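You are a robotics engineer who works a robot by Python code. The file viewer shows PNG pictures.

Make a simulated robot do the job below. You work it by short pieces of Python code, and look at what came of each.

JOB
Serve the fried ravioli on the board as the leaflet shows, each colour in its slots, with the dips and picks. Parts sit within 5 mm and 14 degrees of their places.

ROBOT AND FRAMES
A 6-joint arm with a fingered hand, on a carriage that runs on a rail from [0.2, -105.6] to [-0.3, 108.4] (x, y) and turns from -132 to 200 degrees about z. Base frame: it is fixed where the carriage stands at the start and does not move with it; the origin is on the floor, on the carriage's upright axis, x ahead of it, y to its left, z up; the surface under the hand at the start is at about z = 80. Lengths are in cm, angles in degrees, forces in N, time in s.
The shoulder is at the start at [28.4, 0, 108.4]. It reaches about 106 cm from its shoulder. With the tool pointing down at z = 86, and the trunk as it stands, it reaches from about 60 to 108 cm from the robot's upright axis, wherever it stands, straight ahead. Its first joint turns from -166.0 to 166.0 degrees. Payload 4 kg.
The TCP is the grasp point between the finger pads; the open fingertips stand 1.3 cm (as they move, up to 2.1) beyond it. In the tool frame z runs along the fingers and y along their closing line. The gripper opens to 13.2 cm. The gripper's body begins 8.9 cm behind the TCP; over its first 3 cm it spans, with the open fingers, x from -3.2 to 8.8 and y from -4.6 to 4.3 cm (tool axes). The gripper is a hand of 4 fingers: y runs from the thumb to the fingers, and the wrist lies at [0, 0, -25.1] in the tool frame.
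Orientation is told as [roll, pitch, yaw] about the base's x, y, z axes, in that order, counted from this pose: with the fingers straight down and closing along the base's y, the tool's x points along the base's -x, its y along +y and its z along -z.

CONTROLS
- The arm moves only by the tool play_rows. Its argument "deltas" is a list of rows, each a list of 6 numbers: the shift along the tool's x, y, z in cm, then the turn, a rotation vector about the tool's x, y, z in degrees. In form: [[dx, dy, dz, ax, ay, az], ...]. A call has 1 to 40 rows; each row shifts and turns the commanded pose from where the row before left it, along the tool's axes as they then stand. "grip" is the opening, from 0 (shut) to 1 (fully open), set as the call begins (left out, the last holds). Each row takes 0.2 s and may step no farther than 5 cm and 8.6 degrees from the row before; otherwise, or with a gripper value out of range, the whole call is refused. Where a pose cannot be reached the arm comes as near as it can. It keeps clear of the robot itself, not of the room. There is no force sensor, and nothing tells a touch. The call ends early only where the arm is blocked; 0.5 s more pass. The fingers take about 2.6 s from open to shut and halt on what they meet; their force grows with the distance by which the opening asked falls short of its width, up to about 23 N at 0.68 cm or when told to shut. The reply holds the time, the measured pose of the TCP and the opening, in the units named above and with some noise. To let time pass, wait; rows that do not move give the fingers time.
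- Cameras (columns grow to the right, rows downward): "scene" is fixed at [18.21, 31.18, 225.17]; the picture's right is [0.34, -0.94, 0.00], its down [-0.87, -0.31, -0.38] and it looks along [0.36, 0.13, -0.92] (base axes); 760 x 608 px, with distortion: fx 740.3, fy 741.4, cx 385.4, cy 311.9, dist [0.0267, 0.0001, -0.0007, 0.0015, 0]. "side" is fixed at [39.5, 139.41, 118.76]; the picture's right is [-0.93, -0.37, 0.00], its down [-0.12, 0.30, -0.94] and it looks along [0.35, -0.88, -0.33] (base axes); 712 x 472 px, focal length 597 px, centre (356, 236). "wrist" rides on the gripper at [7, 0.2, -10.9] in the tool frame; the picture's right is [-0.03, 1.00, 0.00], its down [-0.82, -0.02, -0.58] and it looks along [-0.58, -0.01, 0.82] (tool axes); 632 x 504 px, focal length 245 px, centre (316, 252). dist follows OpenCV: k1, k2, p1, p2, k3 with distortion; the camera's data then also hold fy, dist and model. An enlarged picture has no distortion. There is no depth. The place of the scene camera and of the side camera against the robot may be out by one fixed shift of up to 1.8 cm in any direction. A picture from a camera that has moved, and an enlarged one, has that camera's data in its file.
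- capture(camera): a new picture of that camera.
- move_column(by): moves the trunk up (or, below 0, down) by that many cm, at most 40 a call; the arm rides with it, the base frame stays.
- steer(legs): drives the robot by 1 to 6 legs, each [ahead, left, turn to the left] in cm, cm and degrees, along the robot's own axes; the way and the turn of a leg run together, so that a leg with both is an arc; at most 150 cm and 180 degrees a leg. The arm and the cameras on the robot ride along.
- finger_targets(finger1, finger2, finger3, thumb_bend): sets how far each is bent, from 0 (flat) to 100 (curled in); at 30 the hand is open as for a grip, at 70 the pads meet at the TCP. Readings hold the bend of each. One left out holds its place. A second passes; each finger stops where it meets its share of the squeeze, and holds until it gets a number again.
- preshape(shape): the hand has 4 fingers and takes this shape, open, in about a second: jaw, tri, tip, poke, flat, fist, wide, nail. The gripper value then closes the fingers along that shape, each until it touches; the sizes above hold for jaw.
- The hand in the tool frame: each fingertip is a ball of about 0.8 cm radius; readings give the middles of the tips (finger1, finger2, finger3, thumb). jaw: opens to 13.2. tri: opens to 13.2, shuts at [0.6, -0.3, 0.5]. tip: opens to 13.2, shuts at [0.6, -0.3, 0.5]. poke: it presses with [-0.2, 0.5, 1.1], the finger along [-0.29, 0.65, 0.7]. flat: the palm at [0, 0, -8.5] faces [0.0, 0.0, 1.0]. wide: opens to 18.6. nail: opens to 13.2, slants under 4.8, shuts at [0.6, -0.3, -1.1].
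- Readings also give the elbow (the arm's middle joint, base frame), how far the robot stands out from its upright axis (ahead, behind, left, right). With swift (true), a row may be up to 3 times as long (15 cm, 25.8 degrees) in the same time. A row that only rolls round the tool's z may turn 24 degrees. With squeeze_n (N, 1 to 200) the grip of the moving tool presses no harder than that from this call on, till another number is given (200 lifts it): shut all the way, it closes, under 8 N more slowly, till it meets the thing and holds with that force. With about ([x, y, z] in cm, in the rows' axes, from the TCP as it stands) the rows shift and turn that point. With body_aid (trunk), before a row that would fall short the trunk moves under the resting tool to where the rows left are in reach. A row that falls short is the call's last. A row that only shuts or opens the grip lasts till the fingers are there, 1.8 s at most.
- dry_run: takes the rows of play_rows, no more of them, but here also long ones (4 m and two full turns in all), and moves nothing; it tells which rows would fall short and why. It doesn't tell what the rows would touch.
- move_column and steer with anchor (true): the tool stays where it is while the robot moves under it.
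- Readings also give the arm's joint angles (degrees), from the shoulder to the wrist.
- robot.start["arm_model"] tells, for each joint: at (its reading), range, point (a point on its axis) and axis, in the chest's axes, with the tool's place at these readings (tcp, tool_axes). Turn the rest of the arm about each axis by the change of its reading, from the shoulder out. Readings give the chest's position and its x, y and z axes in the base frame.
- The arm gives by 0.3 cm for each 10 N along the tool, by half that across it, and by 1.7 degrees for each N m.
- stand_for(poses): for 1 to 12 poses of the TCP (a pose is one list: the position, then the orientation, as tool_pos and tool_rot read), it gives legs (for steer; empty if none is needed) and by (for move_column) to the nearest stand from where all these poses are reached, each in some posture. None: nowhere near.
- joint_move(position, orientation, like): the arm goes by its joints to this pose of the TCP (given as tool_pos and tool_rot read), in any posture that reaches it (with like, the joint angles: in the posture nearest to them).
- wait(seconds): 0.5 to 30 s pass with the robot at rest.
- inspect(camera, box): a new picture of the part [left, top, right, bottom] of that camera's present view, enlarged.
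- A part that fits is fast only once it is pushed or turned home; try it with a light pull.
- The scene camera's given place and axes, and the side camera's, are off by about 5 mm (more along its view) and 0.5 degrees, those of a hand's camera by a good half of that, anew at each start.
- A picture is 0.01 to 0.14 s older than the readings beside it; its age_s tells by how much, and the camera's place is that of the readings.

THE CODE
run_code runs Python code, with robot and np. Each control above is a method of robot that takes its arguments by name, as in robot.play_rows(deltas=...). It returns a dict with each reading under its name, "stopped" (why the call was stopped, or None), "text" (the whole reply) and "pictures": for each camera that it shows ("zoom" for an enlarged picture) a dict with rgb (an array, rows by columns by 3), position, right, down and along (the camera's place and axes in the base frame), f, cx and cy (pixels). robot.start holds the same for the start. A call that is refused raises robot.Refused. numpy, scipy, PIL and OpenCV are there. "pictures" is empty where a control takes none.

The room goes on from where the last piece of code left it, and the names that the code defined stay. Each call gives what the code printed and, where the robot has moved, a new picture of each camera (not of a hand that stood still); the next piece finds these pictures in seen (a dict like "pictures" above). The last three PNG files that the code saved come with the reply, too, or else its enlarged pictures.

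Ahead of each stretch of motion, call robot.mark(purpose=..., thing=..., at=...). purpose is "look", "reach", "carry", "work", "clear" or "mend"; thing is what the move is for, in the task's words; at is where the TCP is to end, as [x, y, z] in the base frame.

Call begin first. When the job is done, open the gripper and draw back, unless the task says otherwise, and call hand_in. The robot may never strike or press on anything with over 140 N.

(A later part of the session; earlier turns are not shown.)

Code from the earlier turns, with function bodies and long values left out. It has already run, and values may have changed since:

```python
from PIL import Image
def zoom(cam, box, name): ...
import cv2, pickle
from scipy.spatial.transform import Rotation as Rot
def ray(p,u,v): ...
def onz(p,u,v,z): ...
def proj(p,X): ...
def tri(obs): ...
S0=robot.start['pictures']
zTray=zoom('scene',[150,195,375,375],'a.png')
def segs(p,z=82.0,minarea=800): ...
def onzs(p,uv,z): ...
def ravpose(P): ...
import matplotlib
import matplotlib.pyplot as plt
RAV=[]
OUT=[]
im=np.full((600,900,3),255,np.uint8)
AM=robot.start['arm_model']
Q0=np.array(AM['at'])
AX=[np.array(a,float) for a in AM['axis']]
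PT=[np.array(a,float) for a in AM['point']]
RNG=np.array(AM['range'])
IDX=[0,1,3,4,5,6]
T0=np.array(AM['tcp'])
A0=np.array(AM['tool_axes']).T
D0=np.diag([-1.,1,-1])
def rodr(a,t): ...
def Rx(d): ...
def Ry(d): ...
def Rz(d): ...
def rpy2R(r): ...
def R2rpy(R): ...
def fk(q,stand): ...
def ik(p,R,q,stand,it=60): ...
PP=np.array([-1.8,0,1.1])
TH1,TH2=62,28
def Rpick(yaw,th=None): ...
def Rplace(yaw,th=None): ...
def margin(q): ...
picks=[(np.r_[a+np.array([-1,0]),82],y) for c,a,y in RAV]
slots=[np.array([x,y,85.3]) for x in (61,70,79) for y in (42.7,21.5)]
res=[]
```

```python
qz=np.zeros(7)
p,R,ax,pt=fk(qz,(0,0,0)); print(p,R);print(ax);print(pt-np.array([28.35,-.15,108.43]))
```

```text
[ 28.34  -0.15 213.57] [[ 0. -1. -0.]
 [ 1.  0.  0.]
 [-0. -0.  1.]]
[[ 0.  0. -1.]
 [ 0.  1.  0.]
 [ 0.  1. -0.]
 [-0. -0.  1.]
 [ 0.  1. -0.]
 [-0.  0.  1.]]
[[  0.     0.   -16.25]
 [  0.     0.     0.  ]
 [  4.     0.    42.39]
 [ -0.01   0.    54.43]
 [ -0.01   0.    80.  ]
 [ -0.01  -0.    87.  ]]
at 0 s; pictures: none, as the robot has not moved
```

```python
L1=np.hypot(4,42.39); a1=np.arctan2(4,42.39); L2=np.hypot(4,37.61); a2=np.arctan2(-4,37.61)
def wrap(a): return (a+180)%360-180
def aik(p,R,stand):
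    by,h,dz=stand
    C=Rz(h); c=np.array([0,by,108.43+dz])+C@np.array([28.35,-0.15,0])
    w=C.T@(p-25.14*R[:,2]-c); r=np.hypot(w[0],w[1]); d=np.hypot(r,w[2])
    cb=(d*d-L1*L1-L2*L2)/(2*L1*L2)
    if abs(cb)>1: return []
    b=np.arccos(cb); q4=b+a1-a2
    q2=np.arctan2(r,w[2])-np.arctan2(L2*np.sin(b),L1+L2*np.cos(b))-a1
    q1=-np.degrees(np.arctan2(w[1],w[0])); q2,q4=np.degrees([q2,q4])
    M=(C@Rz(-q1)@Ry(q2+q4)).T@R@Rz(-90)
    q6=np.degrees(np.arccos(np.clip(M[2,2],-1,1))); q5=np.degrees(np.arctan2(M[1,2],M[0,2])); q7=np.degrees(np.arctan2(M[2,1],-M[2,0]))
    return [np.array([q1,q2,0,q4,q5,q6,q7]),np.array([q1,q2,0,q4,wrap(q5+180),-q6,wrap(q7+180)])]
print(aik(np.array([62.13,41.76,111.07]),D0,(0.22,0.1,0)))
def carry(P0,y0,P1,y1,sgn,n=24,lift=14):
    out=[]
    for s in np.linspace(0,1,n):
        R=Rz(y0+(y1-y0)*s)@Ry(-(TH1+(TH2-TH1)*s))@Rz(sgn*180*(1-s))@D0
        P=P0+(P1-P0)*s+np.array([0,0,lift*np.sin(np.pi*s)])
        out.append((P-R@PP,R))
    return out
def follow(path,st,br):
    qs=[]
    for p,R in path:
        s=aik(p,R,st)
        if not s: return None
        if not qs: q=s[br]
        else:
            c=[qs[-1]+wrap(x-qs[-1]) for x in s]; q=min(c,key=lambda x:np.abs(x-qs[-1]).sum())
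        qs.append(q)
    return np.array(qs)
def marg(qs): return np.minimum(qs[:,IDX]-RNG[IDX,0],RNG[IDX,1]-qs[:,IDX]).min(0)
res=[]
for by in range(-20,109,10):
  for h in (-90,-60,-30,0,30,60,90):
    for dz in (-20,0,20):
      st=(by,h,dz)
      for sgn in (1,-1):
        for br in (0,1):
          allq=[]
          for i,j in [(8,0),(9,1),(2,5),(3,4),(11,1)]:
              qs=follow(carry(picks[i][0],picks[i][1],slots[j],2,sgn,n=9)[::-1],st,br)
              if qs is None: allq=None;break
              allq.append(qs)
          if allq is None: continue
          A=np.vstack(allq); res.append((marg(A).min(),st,sgn,br,A.min(0),A.max(0),np.abs(A[:,5]).min()))
res.sort(key=lambda r:-r[0])
for r in res[:25]: print(round(r[0]),r[1:4],r[4].round(),r[5].round(),round(r[6]))
```

```text
[array([-50.85,  18.8 ,   0.  ,  94.27,   0.  ,  66.93, -39.05]), array([ -50.85,   18.8 ,    0.  ,   94.27, -180.  ,  -66.93,  140.95])]
12 ((30, 90, 20), -1, 1) [  51.   50.    0.   41. -152.  -66.  -80.] [128.  89.   0. 122.  44.  -5.  90.] 5
10 ((60, -60, -20), 1, 0) [-124.   -9.    0.   73. -121.   15. -162.] [-37.  50.   0. 134.  30.  52. -68.] 15
9 ((10, 60, -20), 1, 0) [  -4.   -9.    0.   71. -120.   16. -163.] [ 82.  50.   0. 134.  29.  53. -65.] 16
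8 ((90, -90, 20), -1, 1) [-127.   50.    0.   27. -156.  -66.  -75.] [-49.  92.   0. 121.  39.  -6.  90.] 6
6 ((60, -60, 20), -1, 1) [-124.   47.    0.   49.  -33.  -69.  -97.] [-37.  92.   0. 141.  81. -15.  96.] 15
6 ((10, 60, 20), -1, 1) [ -4.  47.   0.  47. -30. -68. -98.] [ 82.  93.   0. 141.  83. -16.  96.] 16
5 ((100, -60, 20), -1, 1) [ -92.   48.    0.   43. -145.  -82.  -81.] [ -1.  85.   0. 142.  28. -16. 100.] 16
5 ((50, 60, 20), -1, 1) [  26.   48.    0.   47. -143.  -83.  -83.] [118.  84.   0. 142.  29. -15. 100.] 15
4 ((90, -60, 20), -1, 1) [-104.   47.    0.   68. -128.  -88.  -95.] [ -7.  80.   0. 143.  40. -14.  97.] 14
4 ((70, -60, 20), -1, 1) [-119.   47.    0.   72.  -65.  -78.  -94.] [-24.  84.   0. 143.  66. -14.  99.] 14
4 ((20, 60, 20), -1, 1) [  0.  47.   0.  71. -60. -78. -95.] [ 96.  84.   0. 143.  67. -14.  99.] 14
3 ((40, 60, 20), -1, 1) [  15.   47.    0.   70. -126.  -88.  -96.] [113.  81.   0. 144.  42. -14.  97.] 14
3 ((80, -60, 20), -1, 1) [-113.   47.    0.   84. -101.  -86.  -97.] [-14.  81.   0. 144.  53. -15.  95.] 15
3 ((30, 60, 20), -1, 1) [  6.  47.   0.  85. -97. -86. -97.] [106.  81.   0. 144.  54. -16.  96.] 16
0 ((20, 30, -20), 1, 0) [ -43.  -25.    0.   85. -115.   19. -152.] [ 60.  44.   0. 147.  35.  59. -52.] 19
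0 ((90, -60, 0), -1, 1) [-104.   12.    0.   77. -143.  -75.  -54.] [ -7.  55.   0. 147.  44.  -7.  90.] 7
0 ((80, -60, 0), -1, 1) [-113.   11.    0.   92. -135.  -74.  -74.] [-14.  56.   0. 147.  58.  -3.  93.] 3
-1 ((30, 60, 0), -1, 1) [   6.   11.    0.   93. -134.  -74.  -76.] [106.  56.   0. 148.  60.  -2.  93.] 2
-1 ((40, 60, 0), -1, 1) [  15.   11.    0.   79. -142.  -76.  -57.] [113.  54.   0. 148.  46.  -6.  90.] 6
-1 ((50, -30, -20), 1, 0) [-102.  -25.    0.   88. -118.   17. -158.] [  3.  42.   0. 148.  36.  58. -60.] 17
-1 ((40, -30, -20), 1, 0) [-105.  -21.    0.   64. -101.   21. -166.] [-18.  54.   0. 148.  18.  63. -26.] 21
-2 ((10, 30, -20), 1, 0) [ -45.  -21.    0.   60.  -99.   20. -169.] [ 38.  56.   0. 149.  13.  64. -22.] 20
-2 ((100, -60, 0), -1, 1) [ -92.   15.    0.   55. -150.  -71.  -33.] [ -1.  65.   0. 149.  29. -12.  94.] 12
-2 ((50, 60, 0), -1, 1) [  26.   14.    0.   58. -149.  -72.  -35.] [118.  63.   0. 149.  31. -12.  94.] 12
-3 ((100, -30, 20), -1, 1) [ -53.   48.    0.   32. -147. -103.  -72.] [ 41.  90.   0. 150.  20. -21. 105.] 21
at 0 s; pictures: none, as the robot has not moved
```

```python
allslots=[np.array([x,y,85.3]) for x in (61,79) for y in (42.7,21.5)]
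pairs=[(8,0),(9,1),(2,3),(3,2),(11,1),(7,0),(0,3),(9,2)]
paths={sgn:[carry(picks[i][0],picks[i][1],allslots[j],2,sgn,n=13)[::-1] for i,j in pairs] for sgn in (1,-1)}
res=[]
for by in range(0,41,5):
  for h in (50,60,70,80,90):
    for dz in (-30,-25,-20,-15,-10,0,10,20):
      st=(by,h,dz)
      for sgn,br in ((1,0),(-1,1)):
          allq=[]
          for pa in paths[sgn]:
              qs=follow(pa,st,br)
              if qs is None: allq=None;break
              allq.append(qs)
          if allq is None: continue
          A=np.vstack(allq); step=max(np.abs(np.diff(q,axis=0)).max() for q in allq)
          res.append((min(marg(A).min(),np.abs(A[:,5]).min()),st,sgn,br,A.min(0),A.max(0),step))
res.sort(key=lambda r:-r[0])
for r in res[:22]: print(round(r[0]),r[1:4],r[4].round(),r[5].round(),round(r[6]))
zR=zoom('side',[560,0,712,300],'a.png')
```

```text
11 ((40, 80, 20), -1, 1) [  46.   48.    0.   33. -151.  -73.  -77.] [128.  90.   0. 130.  33. -11.  92.] 37
11 ((15, 70, 20), -1, 1) [ 12.  47.   0.  56. -72. -70. -91.] [ 99.  90.   0. 136.  71. -11.  95.] 30
10 ((10, 70, 20), -1, 1) [ 10.  47.   0.  42. -52. -66. -96.] [ 93.  95.   0. 135.  79. -10.  93.] 24
10 ((20, 70, 20), -1, 1) [ 15.  47.   0.  65. -91. -74. -92.] [104.  86.   0. 137.  63. -11.  95.] 33
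10 ((40, 70, 20), -1, 1) [  31.   47.    0.   55. -140.  -81.  -87.] [121.  80.   0. 137.  36. -12.  94.] 33
10 ((25, 70, 20), -1, 1) [  18.   47.    0.   73. -108.  -78.  -93.] [109.  84.   0. 137.  56. -11.  95.] 32
10 ((35, 70, 20), -1, 1) [  26.   47.    0.   66. -132.  -81.  -92.] [117.  81.   0. 137.  43. -11.  91.] 28
10 ((30, 70, 20), -1, 1) [  22.   47.    0.   74. -121.  -80.  -93.] [114.  82.   0. 137.  49. -10.  93.] 29
9 ((10, 60, -15), 1, 0) [  -4.   -5.    0.   72. -127.   10. -159.] [ 82.  54.   0. 138.  44.  52. -51.] 34
9 ((35, 80, 20), -1, 1) [  41.   48.    0.   49. -145.  -74.  -84.] [125.  83.   0. 130.  39.  -9.  90.] 44
9 ((10, 60, -20), 1, 0) [  -4.   -9.    0.   71. -120.   15. -163.] [ 82.  50.   0. 134.  29.  53. -65.] 28
8 ((10, 50, -20), 1, 0) [ -18.  -14.    0.   71. -114.   18. -163.] [ 70.  51.   0. 139.  28.  57. -51.] 23
8 ((40, 80, 10), -1, 1) [  46.   34.    0.   45. -152.  -69.  -58.] [128.  77.   0. 133.  34.  -8.  92.] 31
8 ((30, 80, 20), -1, 1) [  37.   48.    0.   60. -139.  -73.  -88.] [121.  85.   0. 130.  46.  -8.  91.] 47
7 ((5, 60, 20), -1, 1) [  -6.   47.    0.   17.  -19.  -64. -100.] [ 74. 106.   0. 140.  95. -15.  92.] 37
6 ((35, 90, 20), -1, 1) [  55.   50.    0.   18. -157.  -66.  -73.] [132.  97.   0. 122.  37.  -6.  91.] 47
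6 ((30, 70, 10), -1, 1) [  22.   30.    0.   80. -132.  -76.  -86.] [114.  70.   0. 141.  51.  -8.  92.] 37
6 ((35, 70, 10), -1, 1) [  26.   31.    0.   72. -138.  -77.  -81.] [117.  68.   0. 141.  44.  -9.  90.] 34
6 ((35, 80, 10), -1, 1) [  41.   33.    0.   58. -148.  -70.  -69.] [125.  71.   0. 133.  40.  -6.  90.] 36
6 ((25, 70, 10), -1, 1) [  18.   30.    0.   83. -125.  -74.  -89.] [109.  71.   0. 140.  58.  -6.  94.] 37
6 ((40, 70, 10), -1, 1) [  31.   31.    0.   63. -143.  -77.  -74.] [121.  69.   0. 141.  37. -11.  91.] 29
6 ((25, 80, 20), -1, 1) [  33.   48.    0.   64. -132.  -71.  -90.] [117.  87.   0. 130.  53.  -6.  92.] 46
at 0 s; pictures: a.png
```

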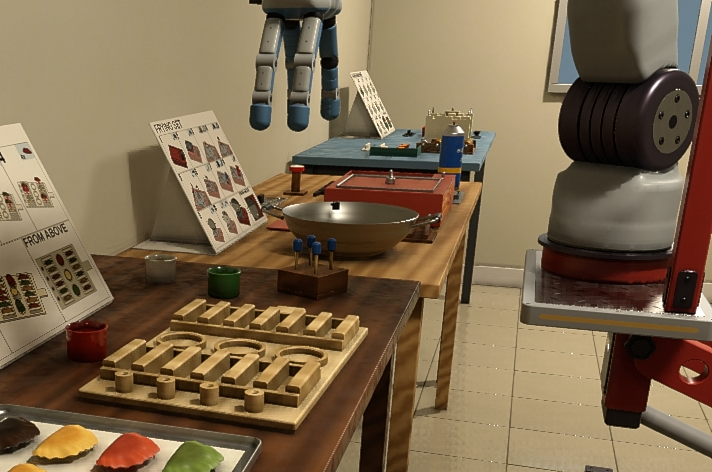

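```python
LOG=[]
def show(r):
    for k in ('stopped','time','tool_pos','tool_rot','opening','bend','fingertips','joint angles','robot x, y, heading','chest position'):
        print(k,r.get(k),end='; ')
    print()
robot.mark(purpose="reach",thing="yellow ravioli",at=[72,74,84])
r=robot.preshape(shape="wide"); show(r)
r=robot.finger_targets(finger2=42,finger3=42); show(r); print(r['text'])
```

```text
stopped None; time 0.9; tool_pos [62.3, 41.58, 111.08]; tool_rot [0.0, 0.0, 0.0]; opening 18.59; bend [2.0, 2.0, 2.0, 0.0]; fingertips [[1.83, 10.19, -1.13], [-1.81, 10.21, -1.2], [-1.77, -10.24, -1.23], [1.77, -10.08, -1.41]]; joint angles [-50.9, 18.8, 0.0, 94.3, 0.0, 66.9, -39.1]; robot x, y, heading [-0.04, 0.22, 0.1]; chest position [28.31, 0.1, 108.43]; 
stopped None; time 2.2; tool_pos [62.3, 41.58, 111.08]; tool_rot [0.0, 0.0, 0.0]; opening 18.81; bend [2.0, 29.0, 29.0, 0.0]; fingertips [[1.83, 10.19, -1.13], [-1.73, 7.5, 0.37], [-1.78, -7.48, 0.42], [1.77, -10.08, -1.41]]; joint angles [-50.9, 18.8, 0.0, 94.3, 0.0, 66.9, -39.1]; robot x, y, heading [-0.04, 0.22, 0.1]; chest position [28.31, 0.1, 108.43]; 
time: 2.2
tool_pos: [62.3, 41.58, 111.08]
tool_rot: [0.0, 0.0, 0.0]
opening: 18.81
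shape: fingers
bend: [2.0, 29.0, 29.0, 0.0]
fingertips: [[1.83, 10.19, -1.13], [-1.73, 7.5, 0.37], [-1.78, -7.48, 0.42], [1.77, -10.08, -1.41]]
joint angles: [-50.9, 18.8, 0.0, 94.3, 0.0, 66.9, -39.1]
elbow: [39.38, 13.44, 147.41]
trunk travel left (down, up): [-40.0, 22.8]
robot x, y, heading: [-0.04, 0.22, 0.1]
stands out: [68.1, 30.0, 131.4, 128.6]
chest position: [28.31, 0.1, 108.43]
chest axes: [[1.0, 0.0, 0.0], [0.0, 1.0, 0.0], [0.0, 0.0, 1.0]]
at 2 s; pictures: scene, wrist, side
```

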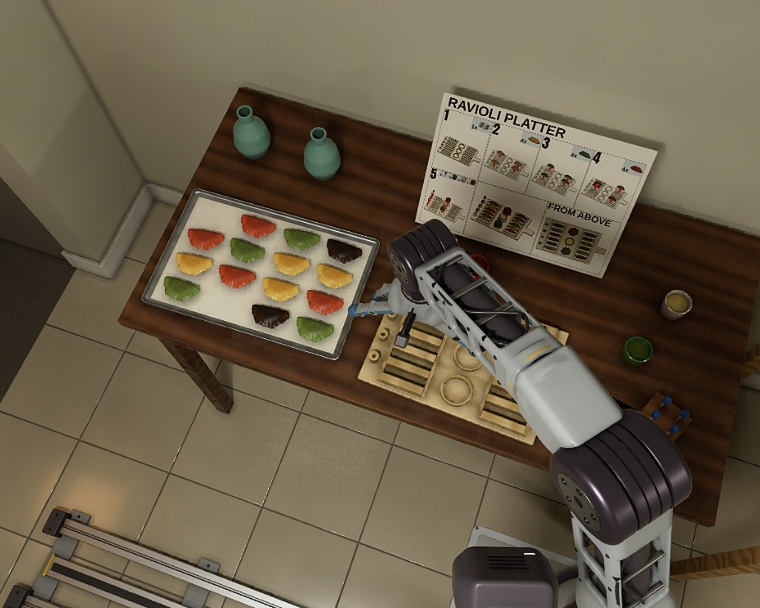

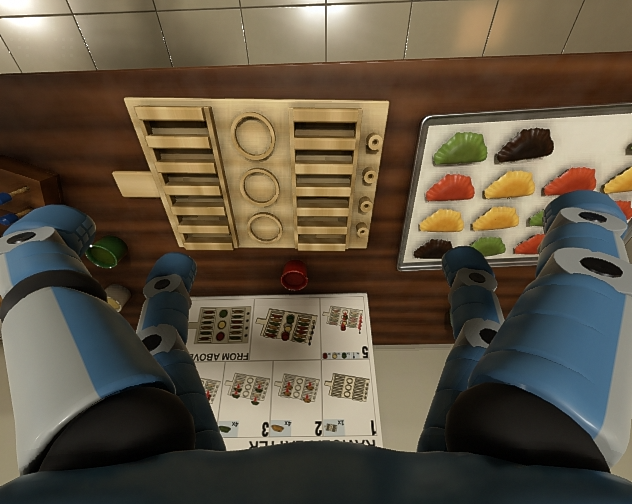

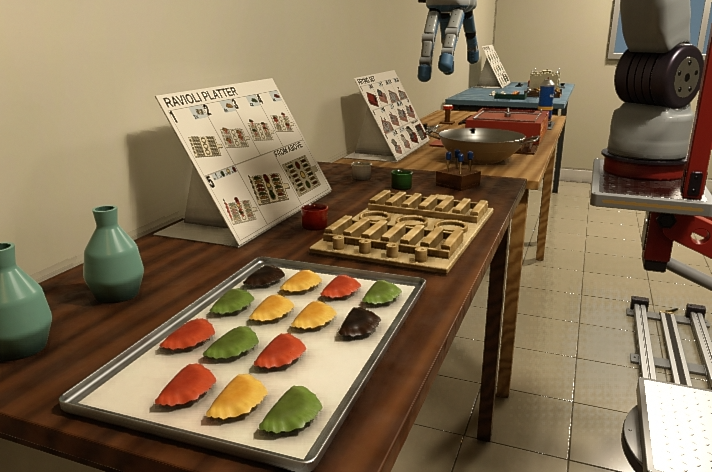

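```python
r=robot.capture(camera="wrist"); print(r['text']); print(r.keys())
W0b=r['pictures']['wrist']; print({k:v for k,v in W0b.items() if k!='rgb'})
zHand=zoom('side',[380,0,520,93],'c.png')
```

```text
taken
dict_keys(['stopped', 'text', 'taken', 'pictures'])
{'position': array([ 55.22,  41.7 , 121.89]), 'right': array([0.03, 1.  , 0.  ]), 'down': array([ 0.82, -0.02,  0.58]), 'along': array([ 0.58, -0.01, -0.82]), 'f': 245.2, 'cx': 316.0, 'cy': 252.0, 'age_s': 0.045}
at 2 s; pictures: c.png
```

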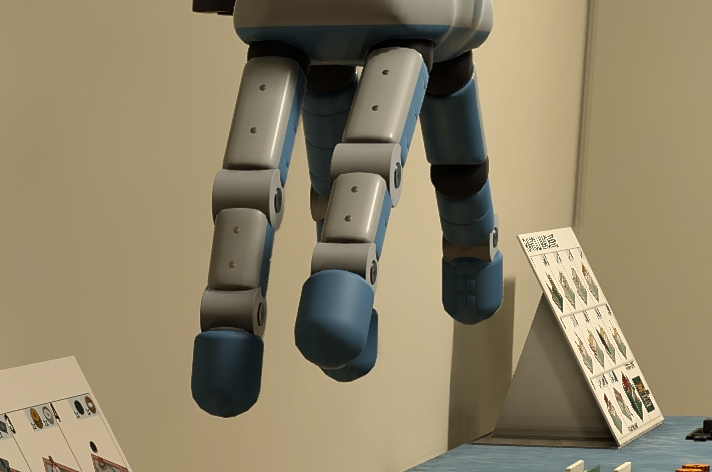

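```python
CAL={}
def wz(box):
    return robot.inspect(camera='wrist',box=box)['pictures']['zoom']
CAL['A']=dict(pos=np.array([62.3,41.58,111.08]),R=rpy2R([0,0,0]),full=W0b,z=[wz(b) for b in ([390,100,600,268],[0,140,160,320],[230,90,420,241],[100,90,290,241],[150,190,340,341])])
robot.mark(purpose="reach",thing="yellow ravioli",at=[72,74,84])
r=robot.steer(legs=[[0,15,0],[0,0,60]],anchor=True); show(r)
r=robot.move_column(by=20,anchor=True); show(r); print(r['text'])
```

```text
stopped None; time 14.3; tool_pos [61.99, 41.95, 111.03]; tool_rot [0.2, 0.1, 0.2]; opening 18.82; bend [2.0, 42.0, 42.0, 0.0]; fingertips [[1.83, 10.19, -1.13], [-1.88, 5.45, 0.44], [-1.85, -5.38, 0.55], [1.77, -10.08, -1.41]]; joint angles [57.4, 11.7, 0.0, 104.4, 0.2, 64.0, -87.5]; robot x, y, heading [0.39, 14.92, 60.4]; chest position [14.1, 39.6, 108.41]; 
stopped None; time 18.1; tool_pos [62.11, 42.0, 111.07]; tool_rot [0.2, 0.1, 0.2]; opening 18.82; bend [2.0, 42.0, 42.0, 0.0]; fingertips [[1.83, 10.19, -1.13], [-1.88, 5.45, 0.44], [-1.85, -5.38, 0.55], [1.77, -10.08, -1.41]]; joint angles [44.7, 36.5, 0.0, 99.2, 0.3, 44.3, -75.0]; robot x, y, heading [0.39, 14.92, 60.3]; chest position [6.7, 26.68, 128.52]; 
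time: 18.1
tool_pos: [62.11, 42.0, 111.07]
tool_rot: [0.2, 0.1, 0.2]
opening: 18.82
shape: fingers
bend: [2.0, 42.0, 42.0, 0.0]
fingertips: [[1.83, 10.19, -1.13], [-1.88, 5.45, 0.44], [-1.85, -5.38, 0.55], [1.77, -10.08, -1.41]]
joint angles: [44.7, 36.5, 0.0, 99.2, 0.3, 44.3, -75.0]
elbow: [34.1, 33.8, 160.23]
trunk travel left (down, up): [-60.0, 2.8]
robot x, y, heading: [0.39, 14.92, 60.3]
stands out: [107.4, 130.9, 69.5, 83.1]
chest position: [6.7, 26.68, 128.52]
chest axes: [[0.4978, 0.8673, 0.0001], [-0.8673, 0.4978, 0.0], [0.0, -0.0001, 1.0]]
at 18 s; pictures: scene, wrist, side, 038_zoom.png, 039_zoom.png, 040_zoom.png
```

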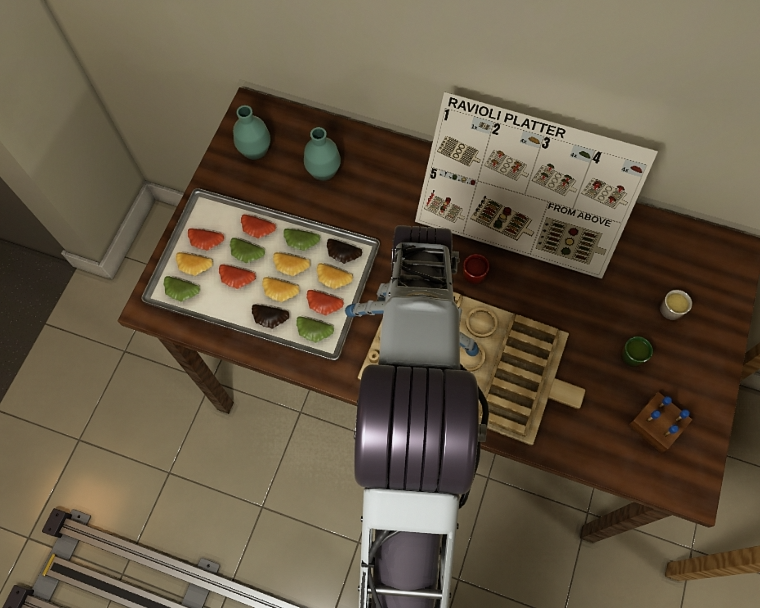

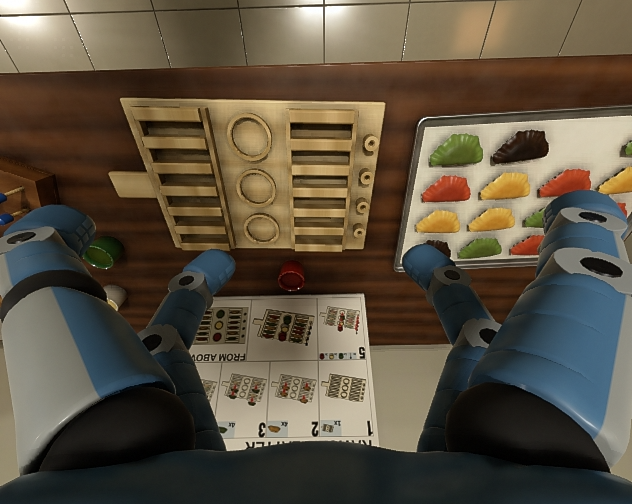

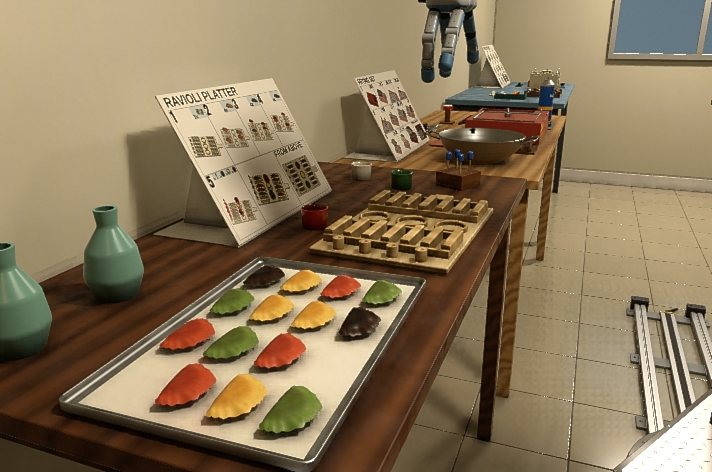

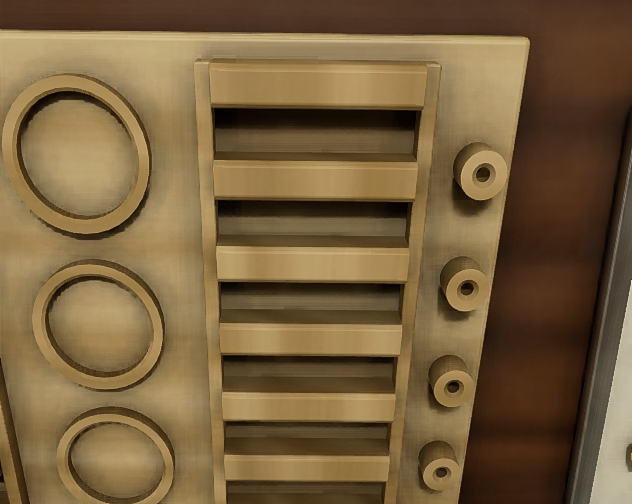

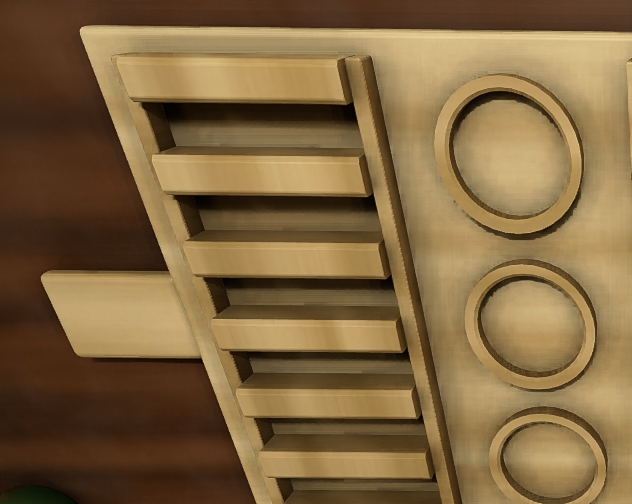

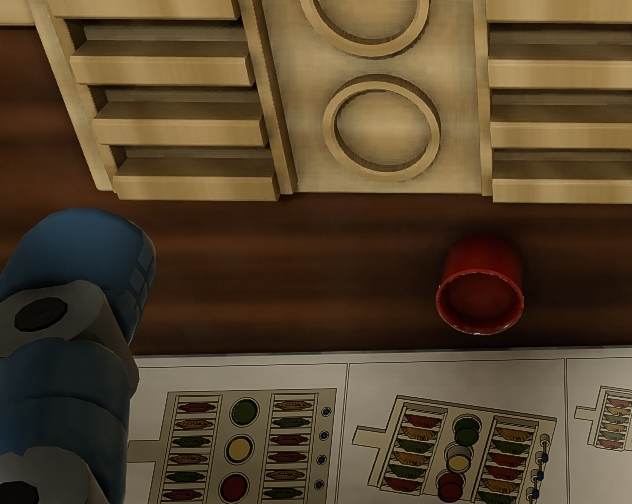

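```python
CR=13.35
def chest(stand):
    by,h,dz=stand; return np.array([0,by,108.5+dz])+Rz(h)@np.array([CR,0.1,0])
def aik(p,R,stand):
    by,h,dz=stand
    C=Rz(h); c=chest(stand)
    w=C.T@(p-25.14*R[:,2]-c); r=np.hypot(w[0],w[1]); d=np.hypot(r,w[2])
    cb=(d*d-L1*L1-L2*L2)/(2*L1*L2)
    if abs(cb)>1: return []
    b=np.arccos(cb); q4=b+a1-a2
    q2=np.arctan2(r,w[2])-np.arctan2(L2*np.sin(b),L1+L2*np.cos(b))-a1
    q1=-np.degrees(np.arctan2(w[1],w[0])); q2,q4=np.degrees([q2,q4])
    M=(C@Rz(-q1)@Ry(q2+q4)).T@R@Rz(-90)
    q6=np.degrees(np.arccos(np.clip(M[2,2],-1,1))); q5=np.degrees(np.arctan2(M[1,2],M[0,2])); q7=np.degrees(np.arctan2(M[2,1],-M[2,0]))
    return [np.array([q1,q2,0,q4,q5,q6,q7]),np.array([q1,q2,0,q4,wrap(q5+180),-q6,wrap(q7+180)])]
def afk(q,stand):
    C=Rz(stand[1])@Rz(-q[0]); e=chest(stand)+C@Ry(q[1])@np.array([4,0,42.39]); F=C@Ry(q[1]+q[3]); w=e+F@np.array([-4,0,37.61])
    R=F@Rz(q[4])@Ry(q[5])@Rz(q[6]+90); return w+25.14*R[:,2],R,e,w
print(chest((14.92,60.3,20)),afk([44.7,36.5,0,99.2,.3,44.3,-75],(14.92,60.3,20)))
PP=np.array([-1.85,0,0.5])
for h in (60,30,0):
  for by in range(20,61,5):
    st=(by,h,20); Qp=[];Qs=[]
    for P,y in picks:
        R=Rpick(y); s=aik(P-R@PP,R,st); Qp.append(s[1] if s else np.full(7,np.nan))
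    for P in allslots:
        R=Rplace(2); s=aik(P-R@PP,R,st); Qs.append(s[1] if s else np.full(7,np.nan))
    Qp=np.array(Qp);Qs=np.array(Qs)
    print(st,chest(st)[:2].round(),'pick',Qp.min(0)[3:].round(),Qp.max(0)[3:].round(),'place',Qs.min(0)[3:].round(),Qs.max(0)[3:].round())
```

```text
[  6.53  26.57 128.5 ] (array([ 61.94,  42.13, 110.93]), array([[-1.  , -0.01, -0.  ],
       [-0.01,  1.  ,  0.  ],
       [ 0.  ,  0.  , -1.  ]]), array([ 33.91,  34.21, 160.2 ]), array([ 61.97,  42.04, 136.07]))
(20, 60, 20) [ 7. 32.] pick [nan nan nan nan] [nan nan nan nan] place [  87.  -56.  -30. -125.] [120.  43.  -6. -45.]
(25, 60, 20) [ 7. 37.] pick [ 22.  33. -62.  23.] [102.  87. -32.  90.] place [  85.  -77.  -31. -104.] [121.  17.  -6. -28.]
(30, 60, 20) [ 7. 42.] pick [ 44.  26. -66.  47.] [107.  71. -34.  92.] place [ 82. -96. -32. -90.] [122.  -1.  -6. -13.]
(35, 60, 20) [ 7. 47.] pick [ 55.  20. -69.  59.] [110.  62. -36.  93.] place [  77. -112.  -32.  -91.] [122.  -7.  -6.  -1.]
(40, 60, 20) [ 7. 52.] pick [ 64.  14. -72.  68.] [113.  55. -38.  93.] place [  72. -124.  -30.  -91.] [120. -14.  -7.   8.]
(45, 60, 20) [ 7. 57.] pick [ 70.   7. -74.  74.] [114.  48. -40.  92.] place [  65. -133.  -28.  -90.] [118. -21.  -8.  15.]
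(50, 60, 20) [ 7. 62.] pick [ 75.  -0. -75.  79.] [115.  41. -42.  90.] place [  56. -140.  -26.  -87.] [115. -30.  -9.  20.]
(55, 60, 20) [ 7. 67.] pick [ 79.  -7. -75.  83.] [115.  35. -44.  91.] place [  43. -147.  -33.  -82.] [111. -40. -12.  25.]
(60, 60, 20) [ 7. 72.] pick [ 82. -14. -73.  86.] [114.  28. -46.  93.] place [nan nan nan nan] [nan nan nan nan]
(20, 30, 20) [12. 27.] pick [nan nan nan nan] [nan nan nan nan] place [  95.  -17.  -39. -113.] [129.  36. -11. -80.]
(25, 30, 20) [12. 32.] pick [nan nan nan nan] [nan nan nan nan] place [  97.  -30.  -37. -102.] [127.  21. -12. -72.]
(30, 30, 20) [12. 37.] pick [ 45.  34. -67.  46.] [109.  79. -37.  94.] place [ 95. -45. -39. -95.] [129.   8. -12. -62.]
(35, 30, 20) [12. 42.] pick [ 59.  28. -72.  59.] [113.  71. -39.  96.] place [ 92. -63. -39. -93.] [129.  -1. -12. -48.]
(40, 30, 20) [12. 47.] pick [ 68.  21. -76.  68.] [116.  63. -42.  96.] place [ 88. -82. -39. -93.] [129.  -7. -13. -33.]
(45, 30, 20) [12. 52.] pick [ 75.  15. -79.  75.] [119.  56. -44.  95.] place [  82. -100.  -37.  -95.] [127. -13. -13. -18.]
(50, 30, 20) [12. 57.] pick [ 81.   8. -82.  80.] [121.  49. -47.  93.] place [  76. -116.  -35.  -95.] [125. -20. -12.  -6.]
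(55, 30, 20) [12. 62.] pick [ 85.   0. -83.  83.] [121.  43. -49.  92.] place [  68. -128.  -31.  -94.] [122. -27. -12.   4.]
(60, 30, 20) [12. 67.] pick [ 89.  -8. -82.  86.] [121.  37. -52.  95.] place [  58. -137.  -28.  -90.] [118. -36. -12.  11.]
(20, 0, 20) [13. 20.] pick [nan nan nan nan] [nan nan nan nan] place [  94.   -2.  -42. -123.] [132.  52. -12. -86.]
(25, 0, 20) [13. 25.] pick [nan nan nan nan] [nan nan nan nan] place [  98.  -11.  -42. -110.] [132.  35. -13. -84.]
(30, 0, 20) [13. 30.] pick [nan nan nan nan] [nan nan nan nan] place [ 100.  -22.  -40. -101.] [130.  22. -14. -79.]
(35, 0, 20) [13. 35.] pick [ 44.  37. -68.  44.] [109.  82. -38.  95.] place [ 99. -34. -41. -97.] [131.  10. -14. -72.]
(40, 0, 20) [13. 40.] pick [ 59.  30. -72.  58.] [114.  73. -40.  97.] place [ 96. -49. -42. -96.] [132.   1. -14. -62.]
(45, 0, 20) [13. 45.] pick [ 69.  24. -77.  68.] [118.  66. -43.  98.] place [ 93. -67. -42. -93.] [132.  -5. -13. -48.]
(50, 0, 20) [13. 50.] pick [ 76.  17. -81.  75.] [120.  59. -46.  97.] place [ 88. -86. -41. -95.] [131. -11. -14. -33.]
(55, 0, 20) [13. 55.] pick [ 82.  11. -84.  80.] [122.  52. -48.  95.] place [  82. -103.  -38.  -97.] [128. -17. -15. -18.]
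(60, 0, 20) [13. 60.] pick [ 87.   3. -86.  84.] [123.  46. -51.  93.] place [  75. -118.  -35.  -96.] [125. -24. -14.  -6.]
at 18 s; pictures: none, as the robot has not moved
```

```python
for uv in [(165,8),(750,172),(620,535),(4,348)]: print('paper',onz(zTray,*uv,81.1))
sc=S0['scene']; sd=S0['side']
print('leaflet',tri([(sc,443,93),(sd,155,96)]),tri([(sc,657,150),(sd,273,79)]),tri([(sc,415,221),(sd,238,246)]),tri([(sc,603,277),(sd,331,193)]))
print('vase',tri([(sc,319,133),(sd,105,208)]))
ST=(40,0,20)
R=D0; q0=aik(np.array([62.1,42,111.07]),D0,ST)[0]
P=np.array([72.12-1,93.97,82])+np.array([-5,0,8]); R1=Rpick(8.2); q1=aik(P-R1@PP,R1,ST)[1]
print(q0,q1)
for s in np.linspace(0,1,11):
    p,R,e,w=afk(q0+(q1-q0)*s,ST); print(round(s,1),p,R[:,2],w)
zP=zoom('scene',[620,385,705,453],'a.png')
zRb=zoom('scene',[440,285,600,450],'b.png')
```

```text
paper [86.32 99.92 81.1 ]
paper [87.86 59.03 81.1 ]
paper [61.87 58.01 81.1 ]
paper [60.48 98.94 81.1 ]
leaflet (array([111.38,  52.48, 107.53]), [0.22, 0.22]) (array([111.54,  10.45, 107.67]), [0.21, 0.21]) (array([96.77, 52.21, 81.44]), [0.05, 0.05]) (array([97.19,  9.9 , 80.96]), [0.26, 0.26])
vase (array([102.8 ,  76.23,  94.58]), [0.05, 0.05])
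[ -2.23  27.77   0.   115.91   0.    36.32 -87.77] [-58.41  73.09   0.    84.77  62.94 -49.62  67.66]
0.0 [ 62.1   42.   111.07] [-0.  0. -1.] [ 62.1   42.   136.21]
0.1 [ 66.7   48.75 108.73] [ 0.12  0.07 -0.99] [ 63.71  47.04 133.64]
0.2 [ 70.4   55.61 106.62] [ 0.23  0.13 -0.96] [ 64.6   52.37 130.87]
0.3 [ 73.16  62.37 104.67] [ 0.34  0.18 -0.93] [ 64.73  57.88 127.92]
0.4 [ 74.96  68.84 102.8 ] [ 0.43  0.21 -0.88] [ 64.08  63.43 124.81]
0.5 [ 75.79  74.85 100.97] [ 0.52  0.24 -0.82] [ 62.62  68.91 121.55]
0.6 [75.66 80.27 99.15] [ 0.61  0.24 -0.76] [ 60.38  74.19 118.16]
0.7 [74.62 84.97 97.31] [ 0.69  0.23 -0.69] [ 57.39  79.14 114.66]
0.8 [72.71 88.87 95.46] [ 0.76  0.21 -0.62] [ 53.71  83.64 111.06]
0.9 [69.99 91.9  93.63] [ 0.82  0.17 -0.55] [ 49.4   87.58 107.39]
1.0 [66.54 94.03 91.87] [ 0.87  0.13 -0.47] [ 44.57  90.86 103.67]
at 18 s; pictures: a.png, b.png
```

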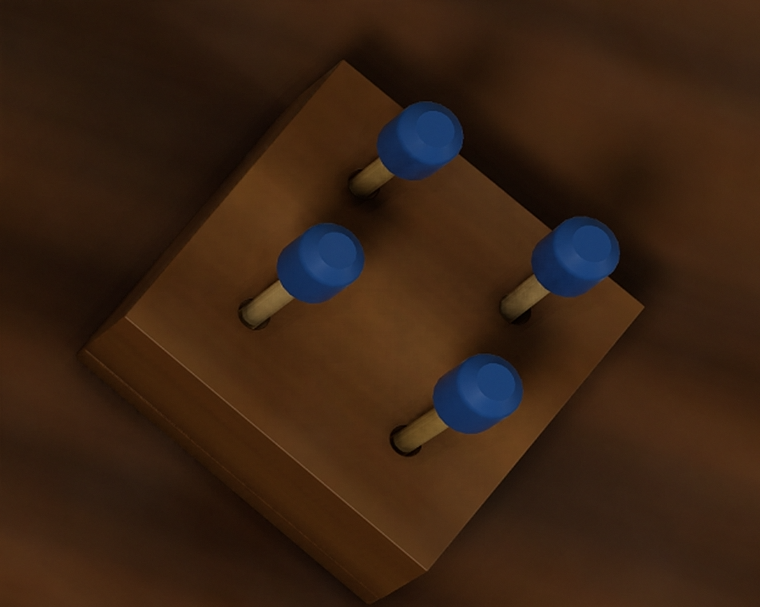

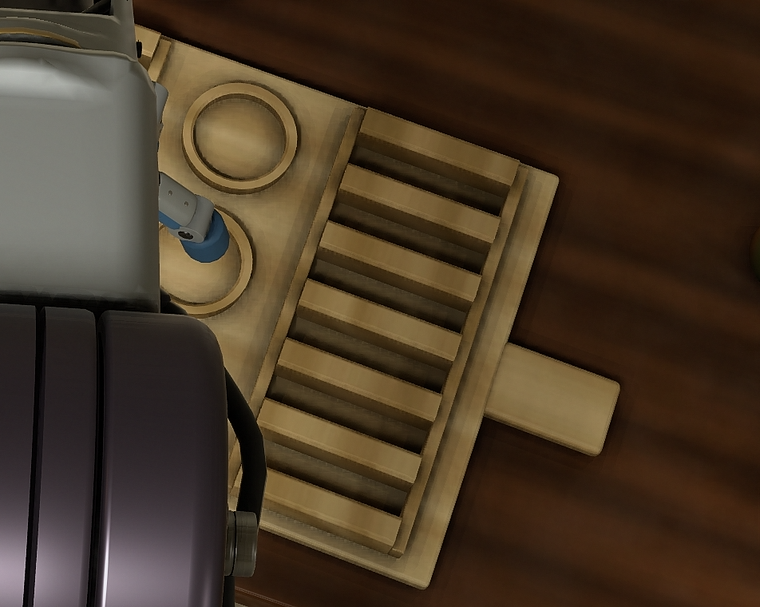

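```python
robot.mark(purpose="reach",thing="yellow ravioli",at=[71.5,94,84])
r=robot.steer(legs=[[0,0,-60.3],[0,25,0]],anchor=True); show(r)
st=r['robot x, y, heading']; ST=(st[1],st[2],20)
P=np.array([72.12-1,93.97,82])+np.array([-4.5,-0.6,6.5]); R1=Rpick(8.2); q1=aik(P-R1@PP,R1,ST)[1]
r=robot.joint_move(position=(P-R1@PP).tolist(),orientation=R2rpy(R1).tolist(),like=q1.tolist()); show(r); print(P-R1@PP,R2rpy(R1),q1)
last=r
```

```text
stopped None; time 32.6; tool_pos [62.18, 42.19, 111.0]; tool_rot [0.1, 0.2, 0.2]; opening 18.82; bend [2.0, 42.0, 42.0, 0.0]; fingertips [[1.83, 10.19, -1.13], [-1.88, 5.45, 0.44], [-1.85, -5.38, 0.55], [1.77, -10.08, -1.41]]; joint angles [-4.2, 27.9, 0.0, 116.0, 0.1, 36.2, -87.5]; robot x, y, heading [-0.15, 40.29, -1.1]; chest position [13.34, 39.86, 128.68]; 
stopped None; time 36.6; tool_pos [67.08, 93.4, 90.34]; tool_rot [-0.4, 62.1, -172.2]; opening 18.82; bend [2.0, 42.0, 42.0, 0.0]; fingertips [[1.72, 10.22, -1.32], [-1.88, 5.45, 0.44], [-1.85, -5.38, 0.55], [1.77, -10.08, -1.41]]; joint angles [-59.4, 75.2, 0.0, 83.1, 62.3, -49.9, 68.5]; robot x, y, heading [-0.15, 40.3, -1.1]; chest position [13.34, 39.87, 128.69]; 
[67.04 93.43 90.37] [  -0.    62.  -171.8] [-58.77  74.78   0.    83.95  61.5  -49.79  68.83]
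at 37 s; pictures: scene, wrist, side
```

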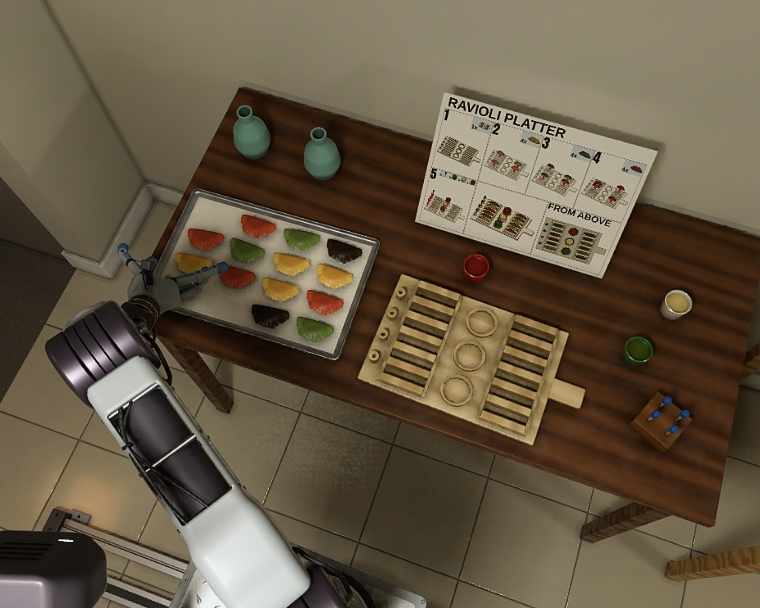

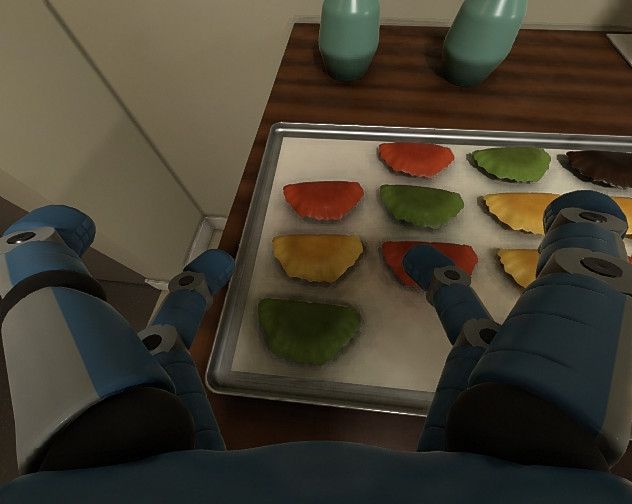

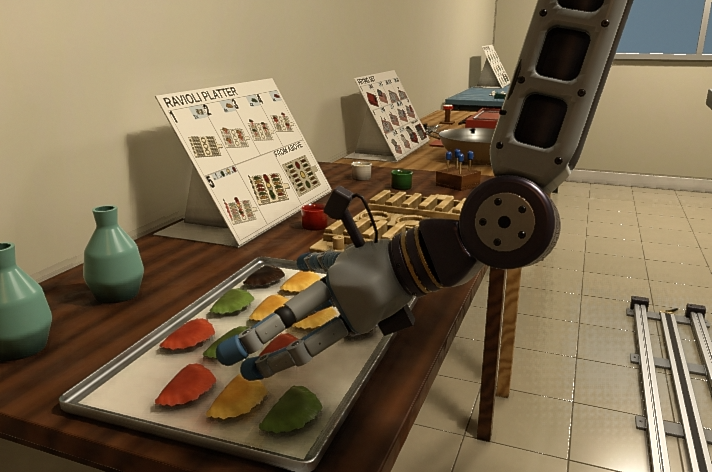

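```python
def pose(r): return np.array(r['tool_pos'],float), rpy2R(r['tool_rot'])
p,R=pose(last)
CAL['B']=dict(pos=p,R=R,full=seen['wrist'],z=[wz(b) for b in ([190,200,430,391],[250,110,470,285],[440,120,632,273],[230,215,380,334])])
Bs=[zoom('scene',b,'x.png') for b in ([350,265,600,465],[350,270,480,400],[425,285,555,415],[470,305,600,450])]
zS2=zoom('side',[205,260,435,412],'a.png')
Image.fromarray(CAL['B']['z'][0]['rgb']).save('b.png')
Image.fromarray(Bs[0]['rgb']).save('c.png')
import os; os.remove('x.png')
```

```text
at 37 s; pictures: a.png, b.png, c.png
```

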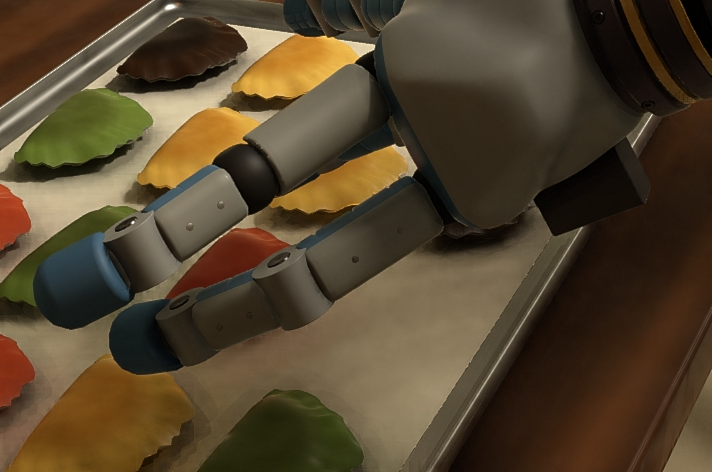

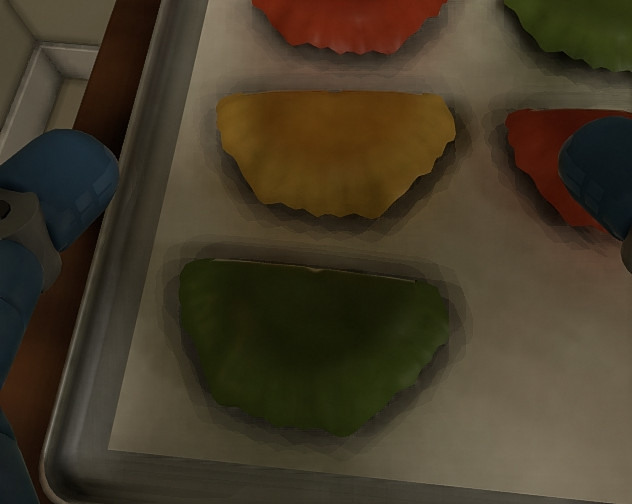

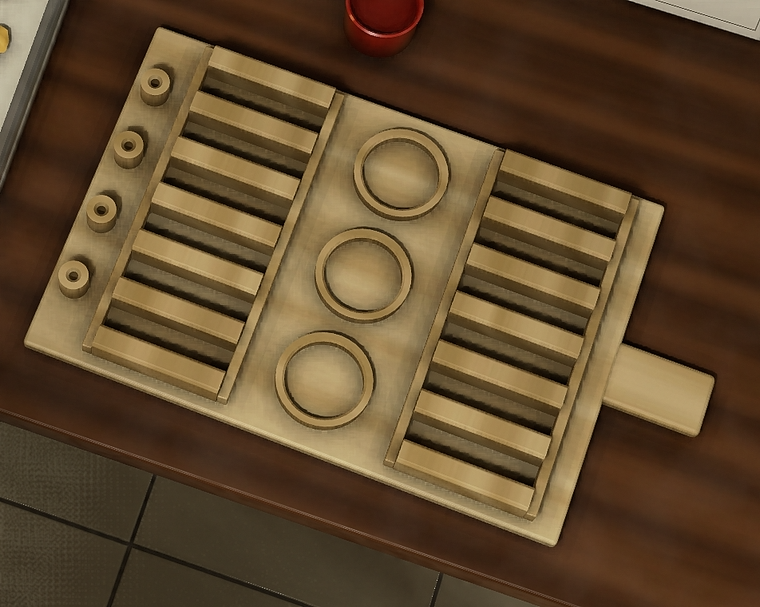

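```python
p,R=pose(last)
for yy in (-1.5,0,1.5):
  out=[]
  for uv in [(557,236),(647,202),(625,140),(535,198),(470,231),(650,115)]:
    o,d=ray(zS2,*uv); o=R.T@(o-p); d=R.T@d; X=o+d*(yy-o[1])/d[1]; out.append(X[[0,2]].round(1).tolist())
  print(yy,out)
def bright(z,name,g=1.6):
    Image.fromarray(np.clip(z['rgb'].astype(float)*g,0,255).astype(np.uint8)).save(name)
bright(CAL['A']['z'][0],'a.png',1.0);bright(CAL['B']['z'][1],'b.png');bright(CAL['B']['z'][2],'c.png')
```

```text
-1.5 [[-4.0, -11.6], [-4.0, -14.6], [-2.0, -14.9], [-2.7, -11.6], [-2.9, -9.2], [-1.6, -15.9]]
0 [[-4.6, -11.0], [-4.6, -14.1], [-2.5, -14.4], [-3.2, -11.0], [-3.5, -8.5], [-2.1, -15.4]]
1.5 [[-5.2, -10.4], [-5.2, -13.6], [-3.1, -13.9], [-3.8, -10.3], [-4.1, -7.8], [-2.6, -14.9]]
at 37 s; pictures: a.png, b.png, c.png
```

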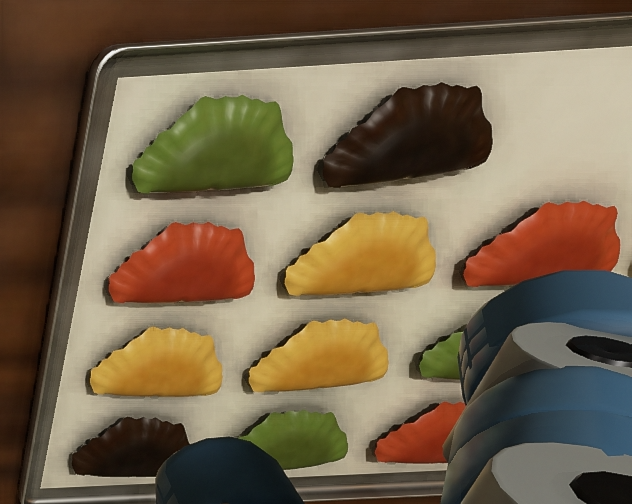

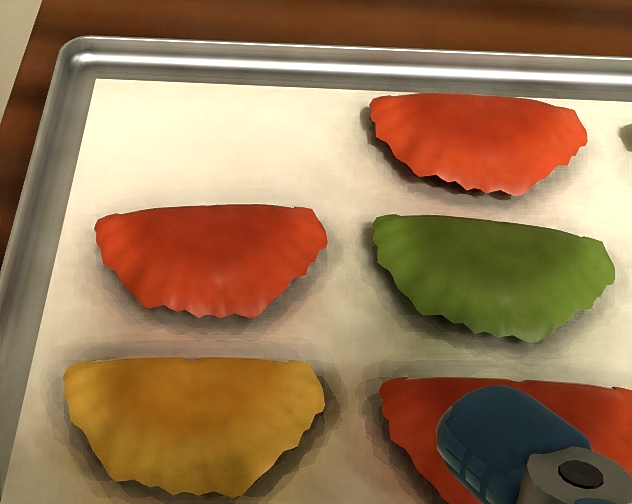

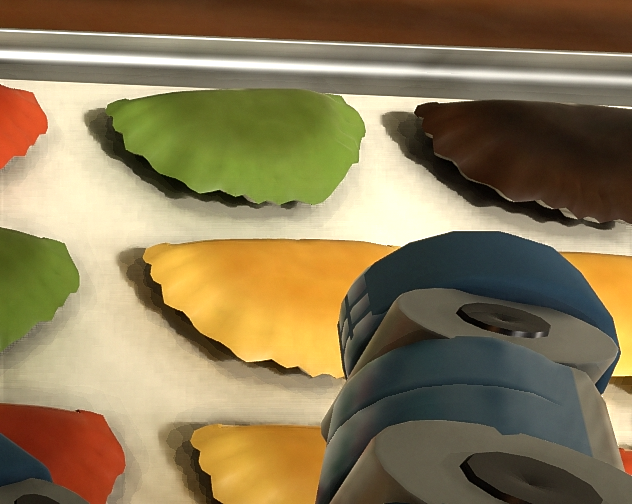

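```python
def overlay(z,pts,name,rad=0.8,g=1.0,col=(255,0,255)):
    im=np.clip(z['rgb'].astype(float)*g,0,255).astype(np.uint8).copy()
    for X in pts:
        uv=proj(z,X)[0]; d=(np.array(X)-z['position'])@z['along']
        cv2.circle(im,(int(round(uv[0]*8)),int(round(uv[1]*8))),max(8,int(z['f']*rad/d*8)),col,1,cv2.LINE_AA,3)
        cv2.circle(im,(int(round(uv[0])),int(round(uv[1]))),1,col,-1)
    Image.fromarray(im).save(name)
tips=np.array(last['fingertips'])@R.T+p
zS3=zoom('side',[205,320,315,393],'a.png'); overlay(zS3,tips,'a.png',g=1.5)
zT3=zoom('scene',[110,220,240,324],'b.png'); overlay(zT3,tips,'b.png',g=1.5)
zW3=wz([150,200,490,380]); overlay(zW3,tips,'c.png',g=1.8)
print(zW3['rgb'].shape)
```

```text
(504, 632, 3)
at 37 s; pictures: a.png, b.png, c.png
```

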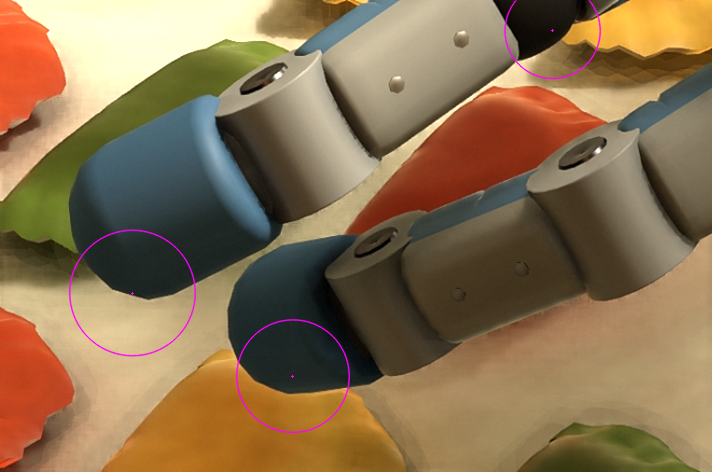

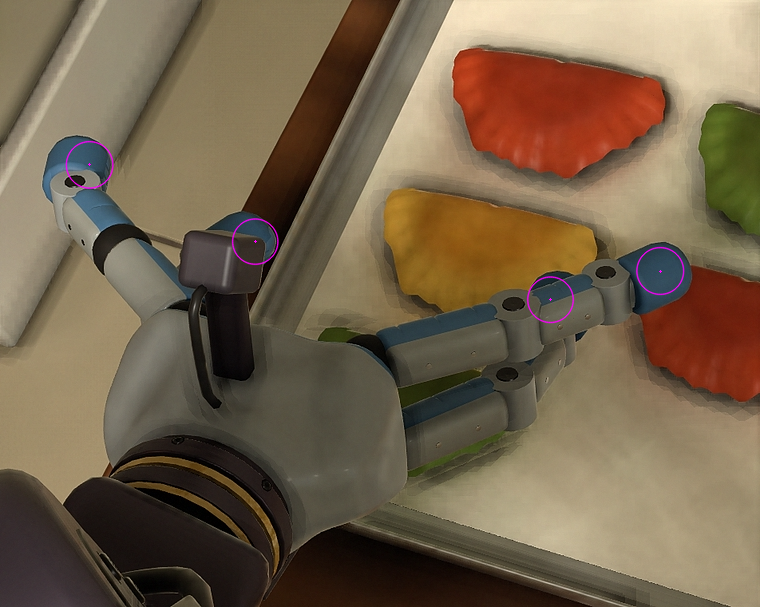

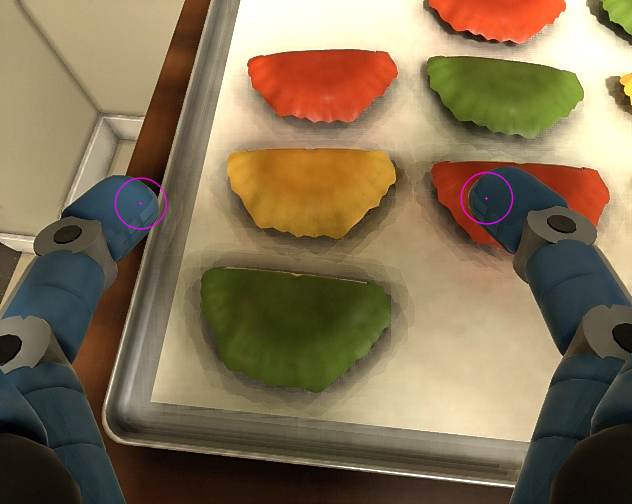

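```python
zW4=wz([0,195,200,355]); bright(zW4,'a.png',1.8)
zW5=wz([440,190,632,350]); bright(zW5,'b.png',1.8)
zS4=zoom('side',[55,320,345,472],'c.png'); bright(zS4,'c.png',1.4)
```

```text
at 37 s; pictures: a.png, b.png, c.png
```

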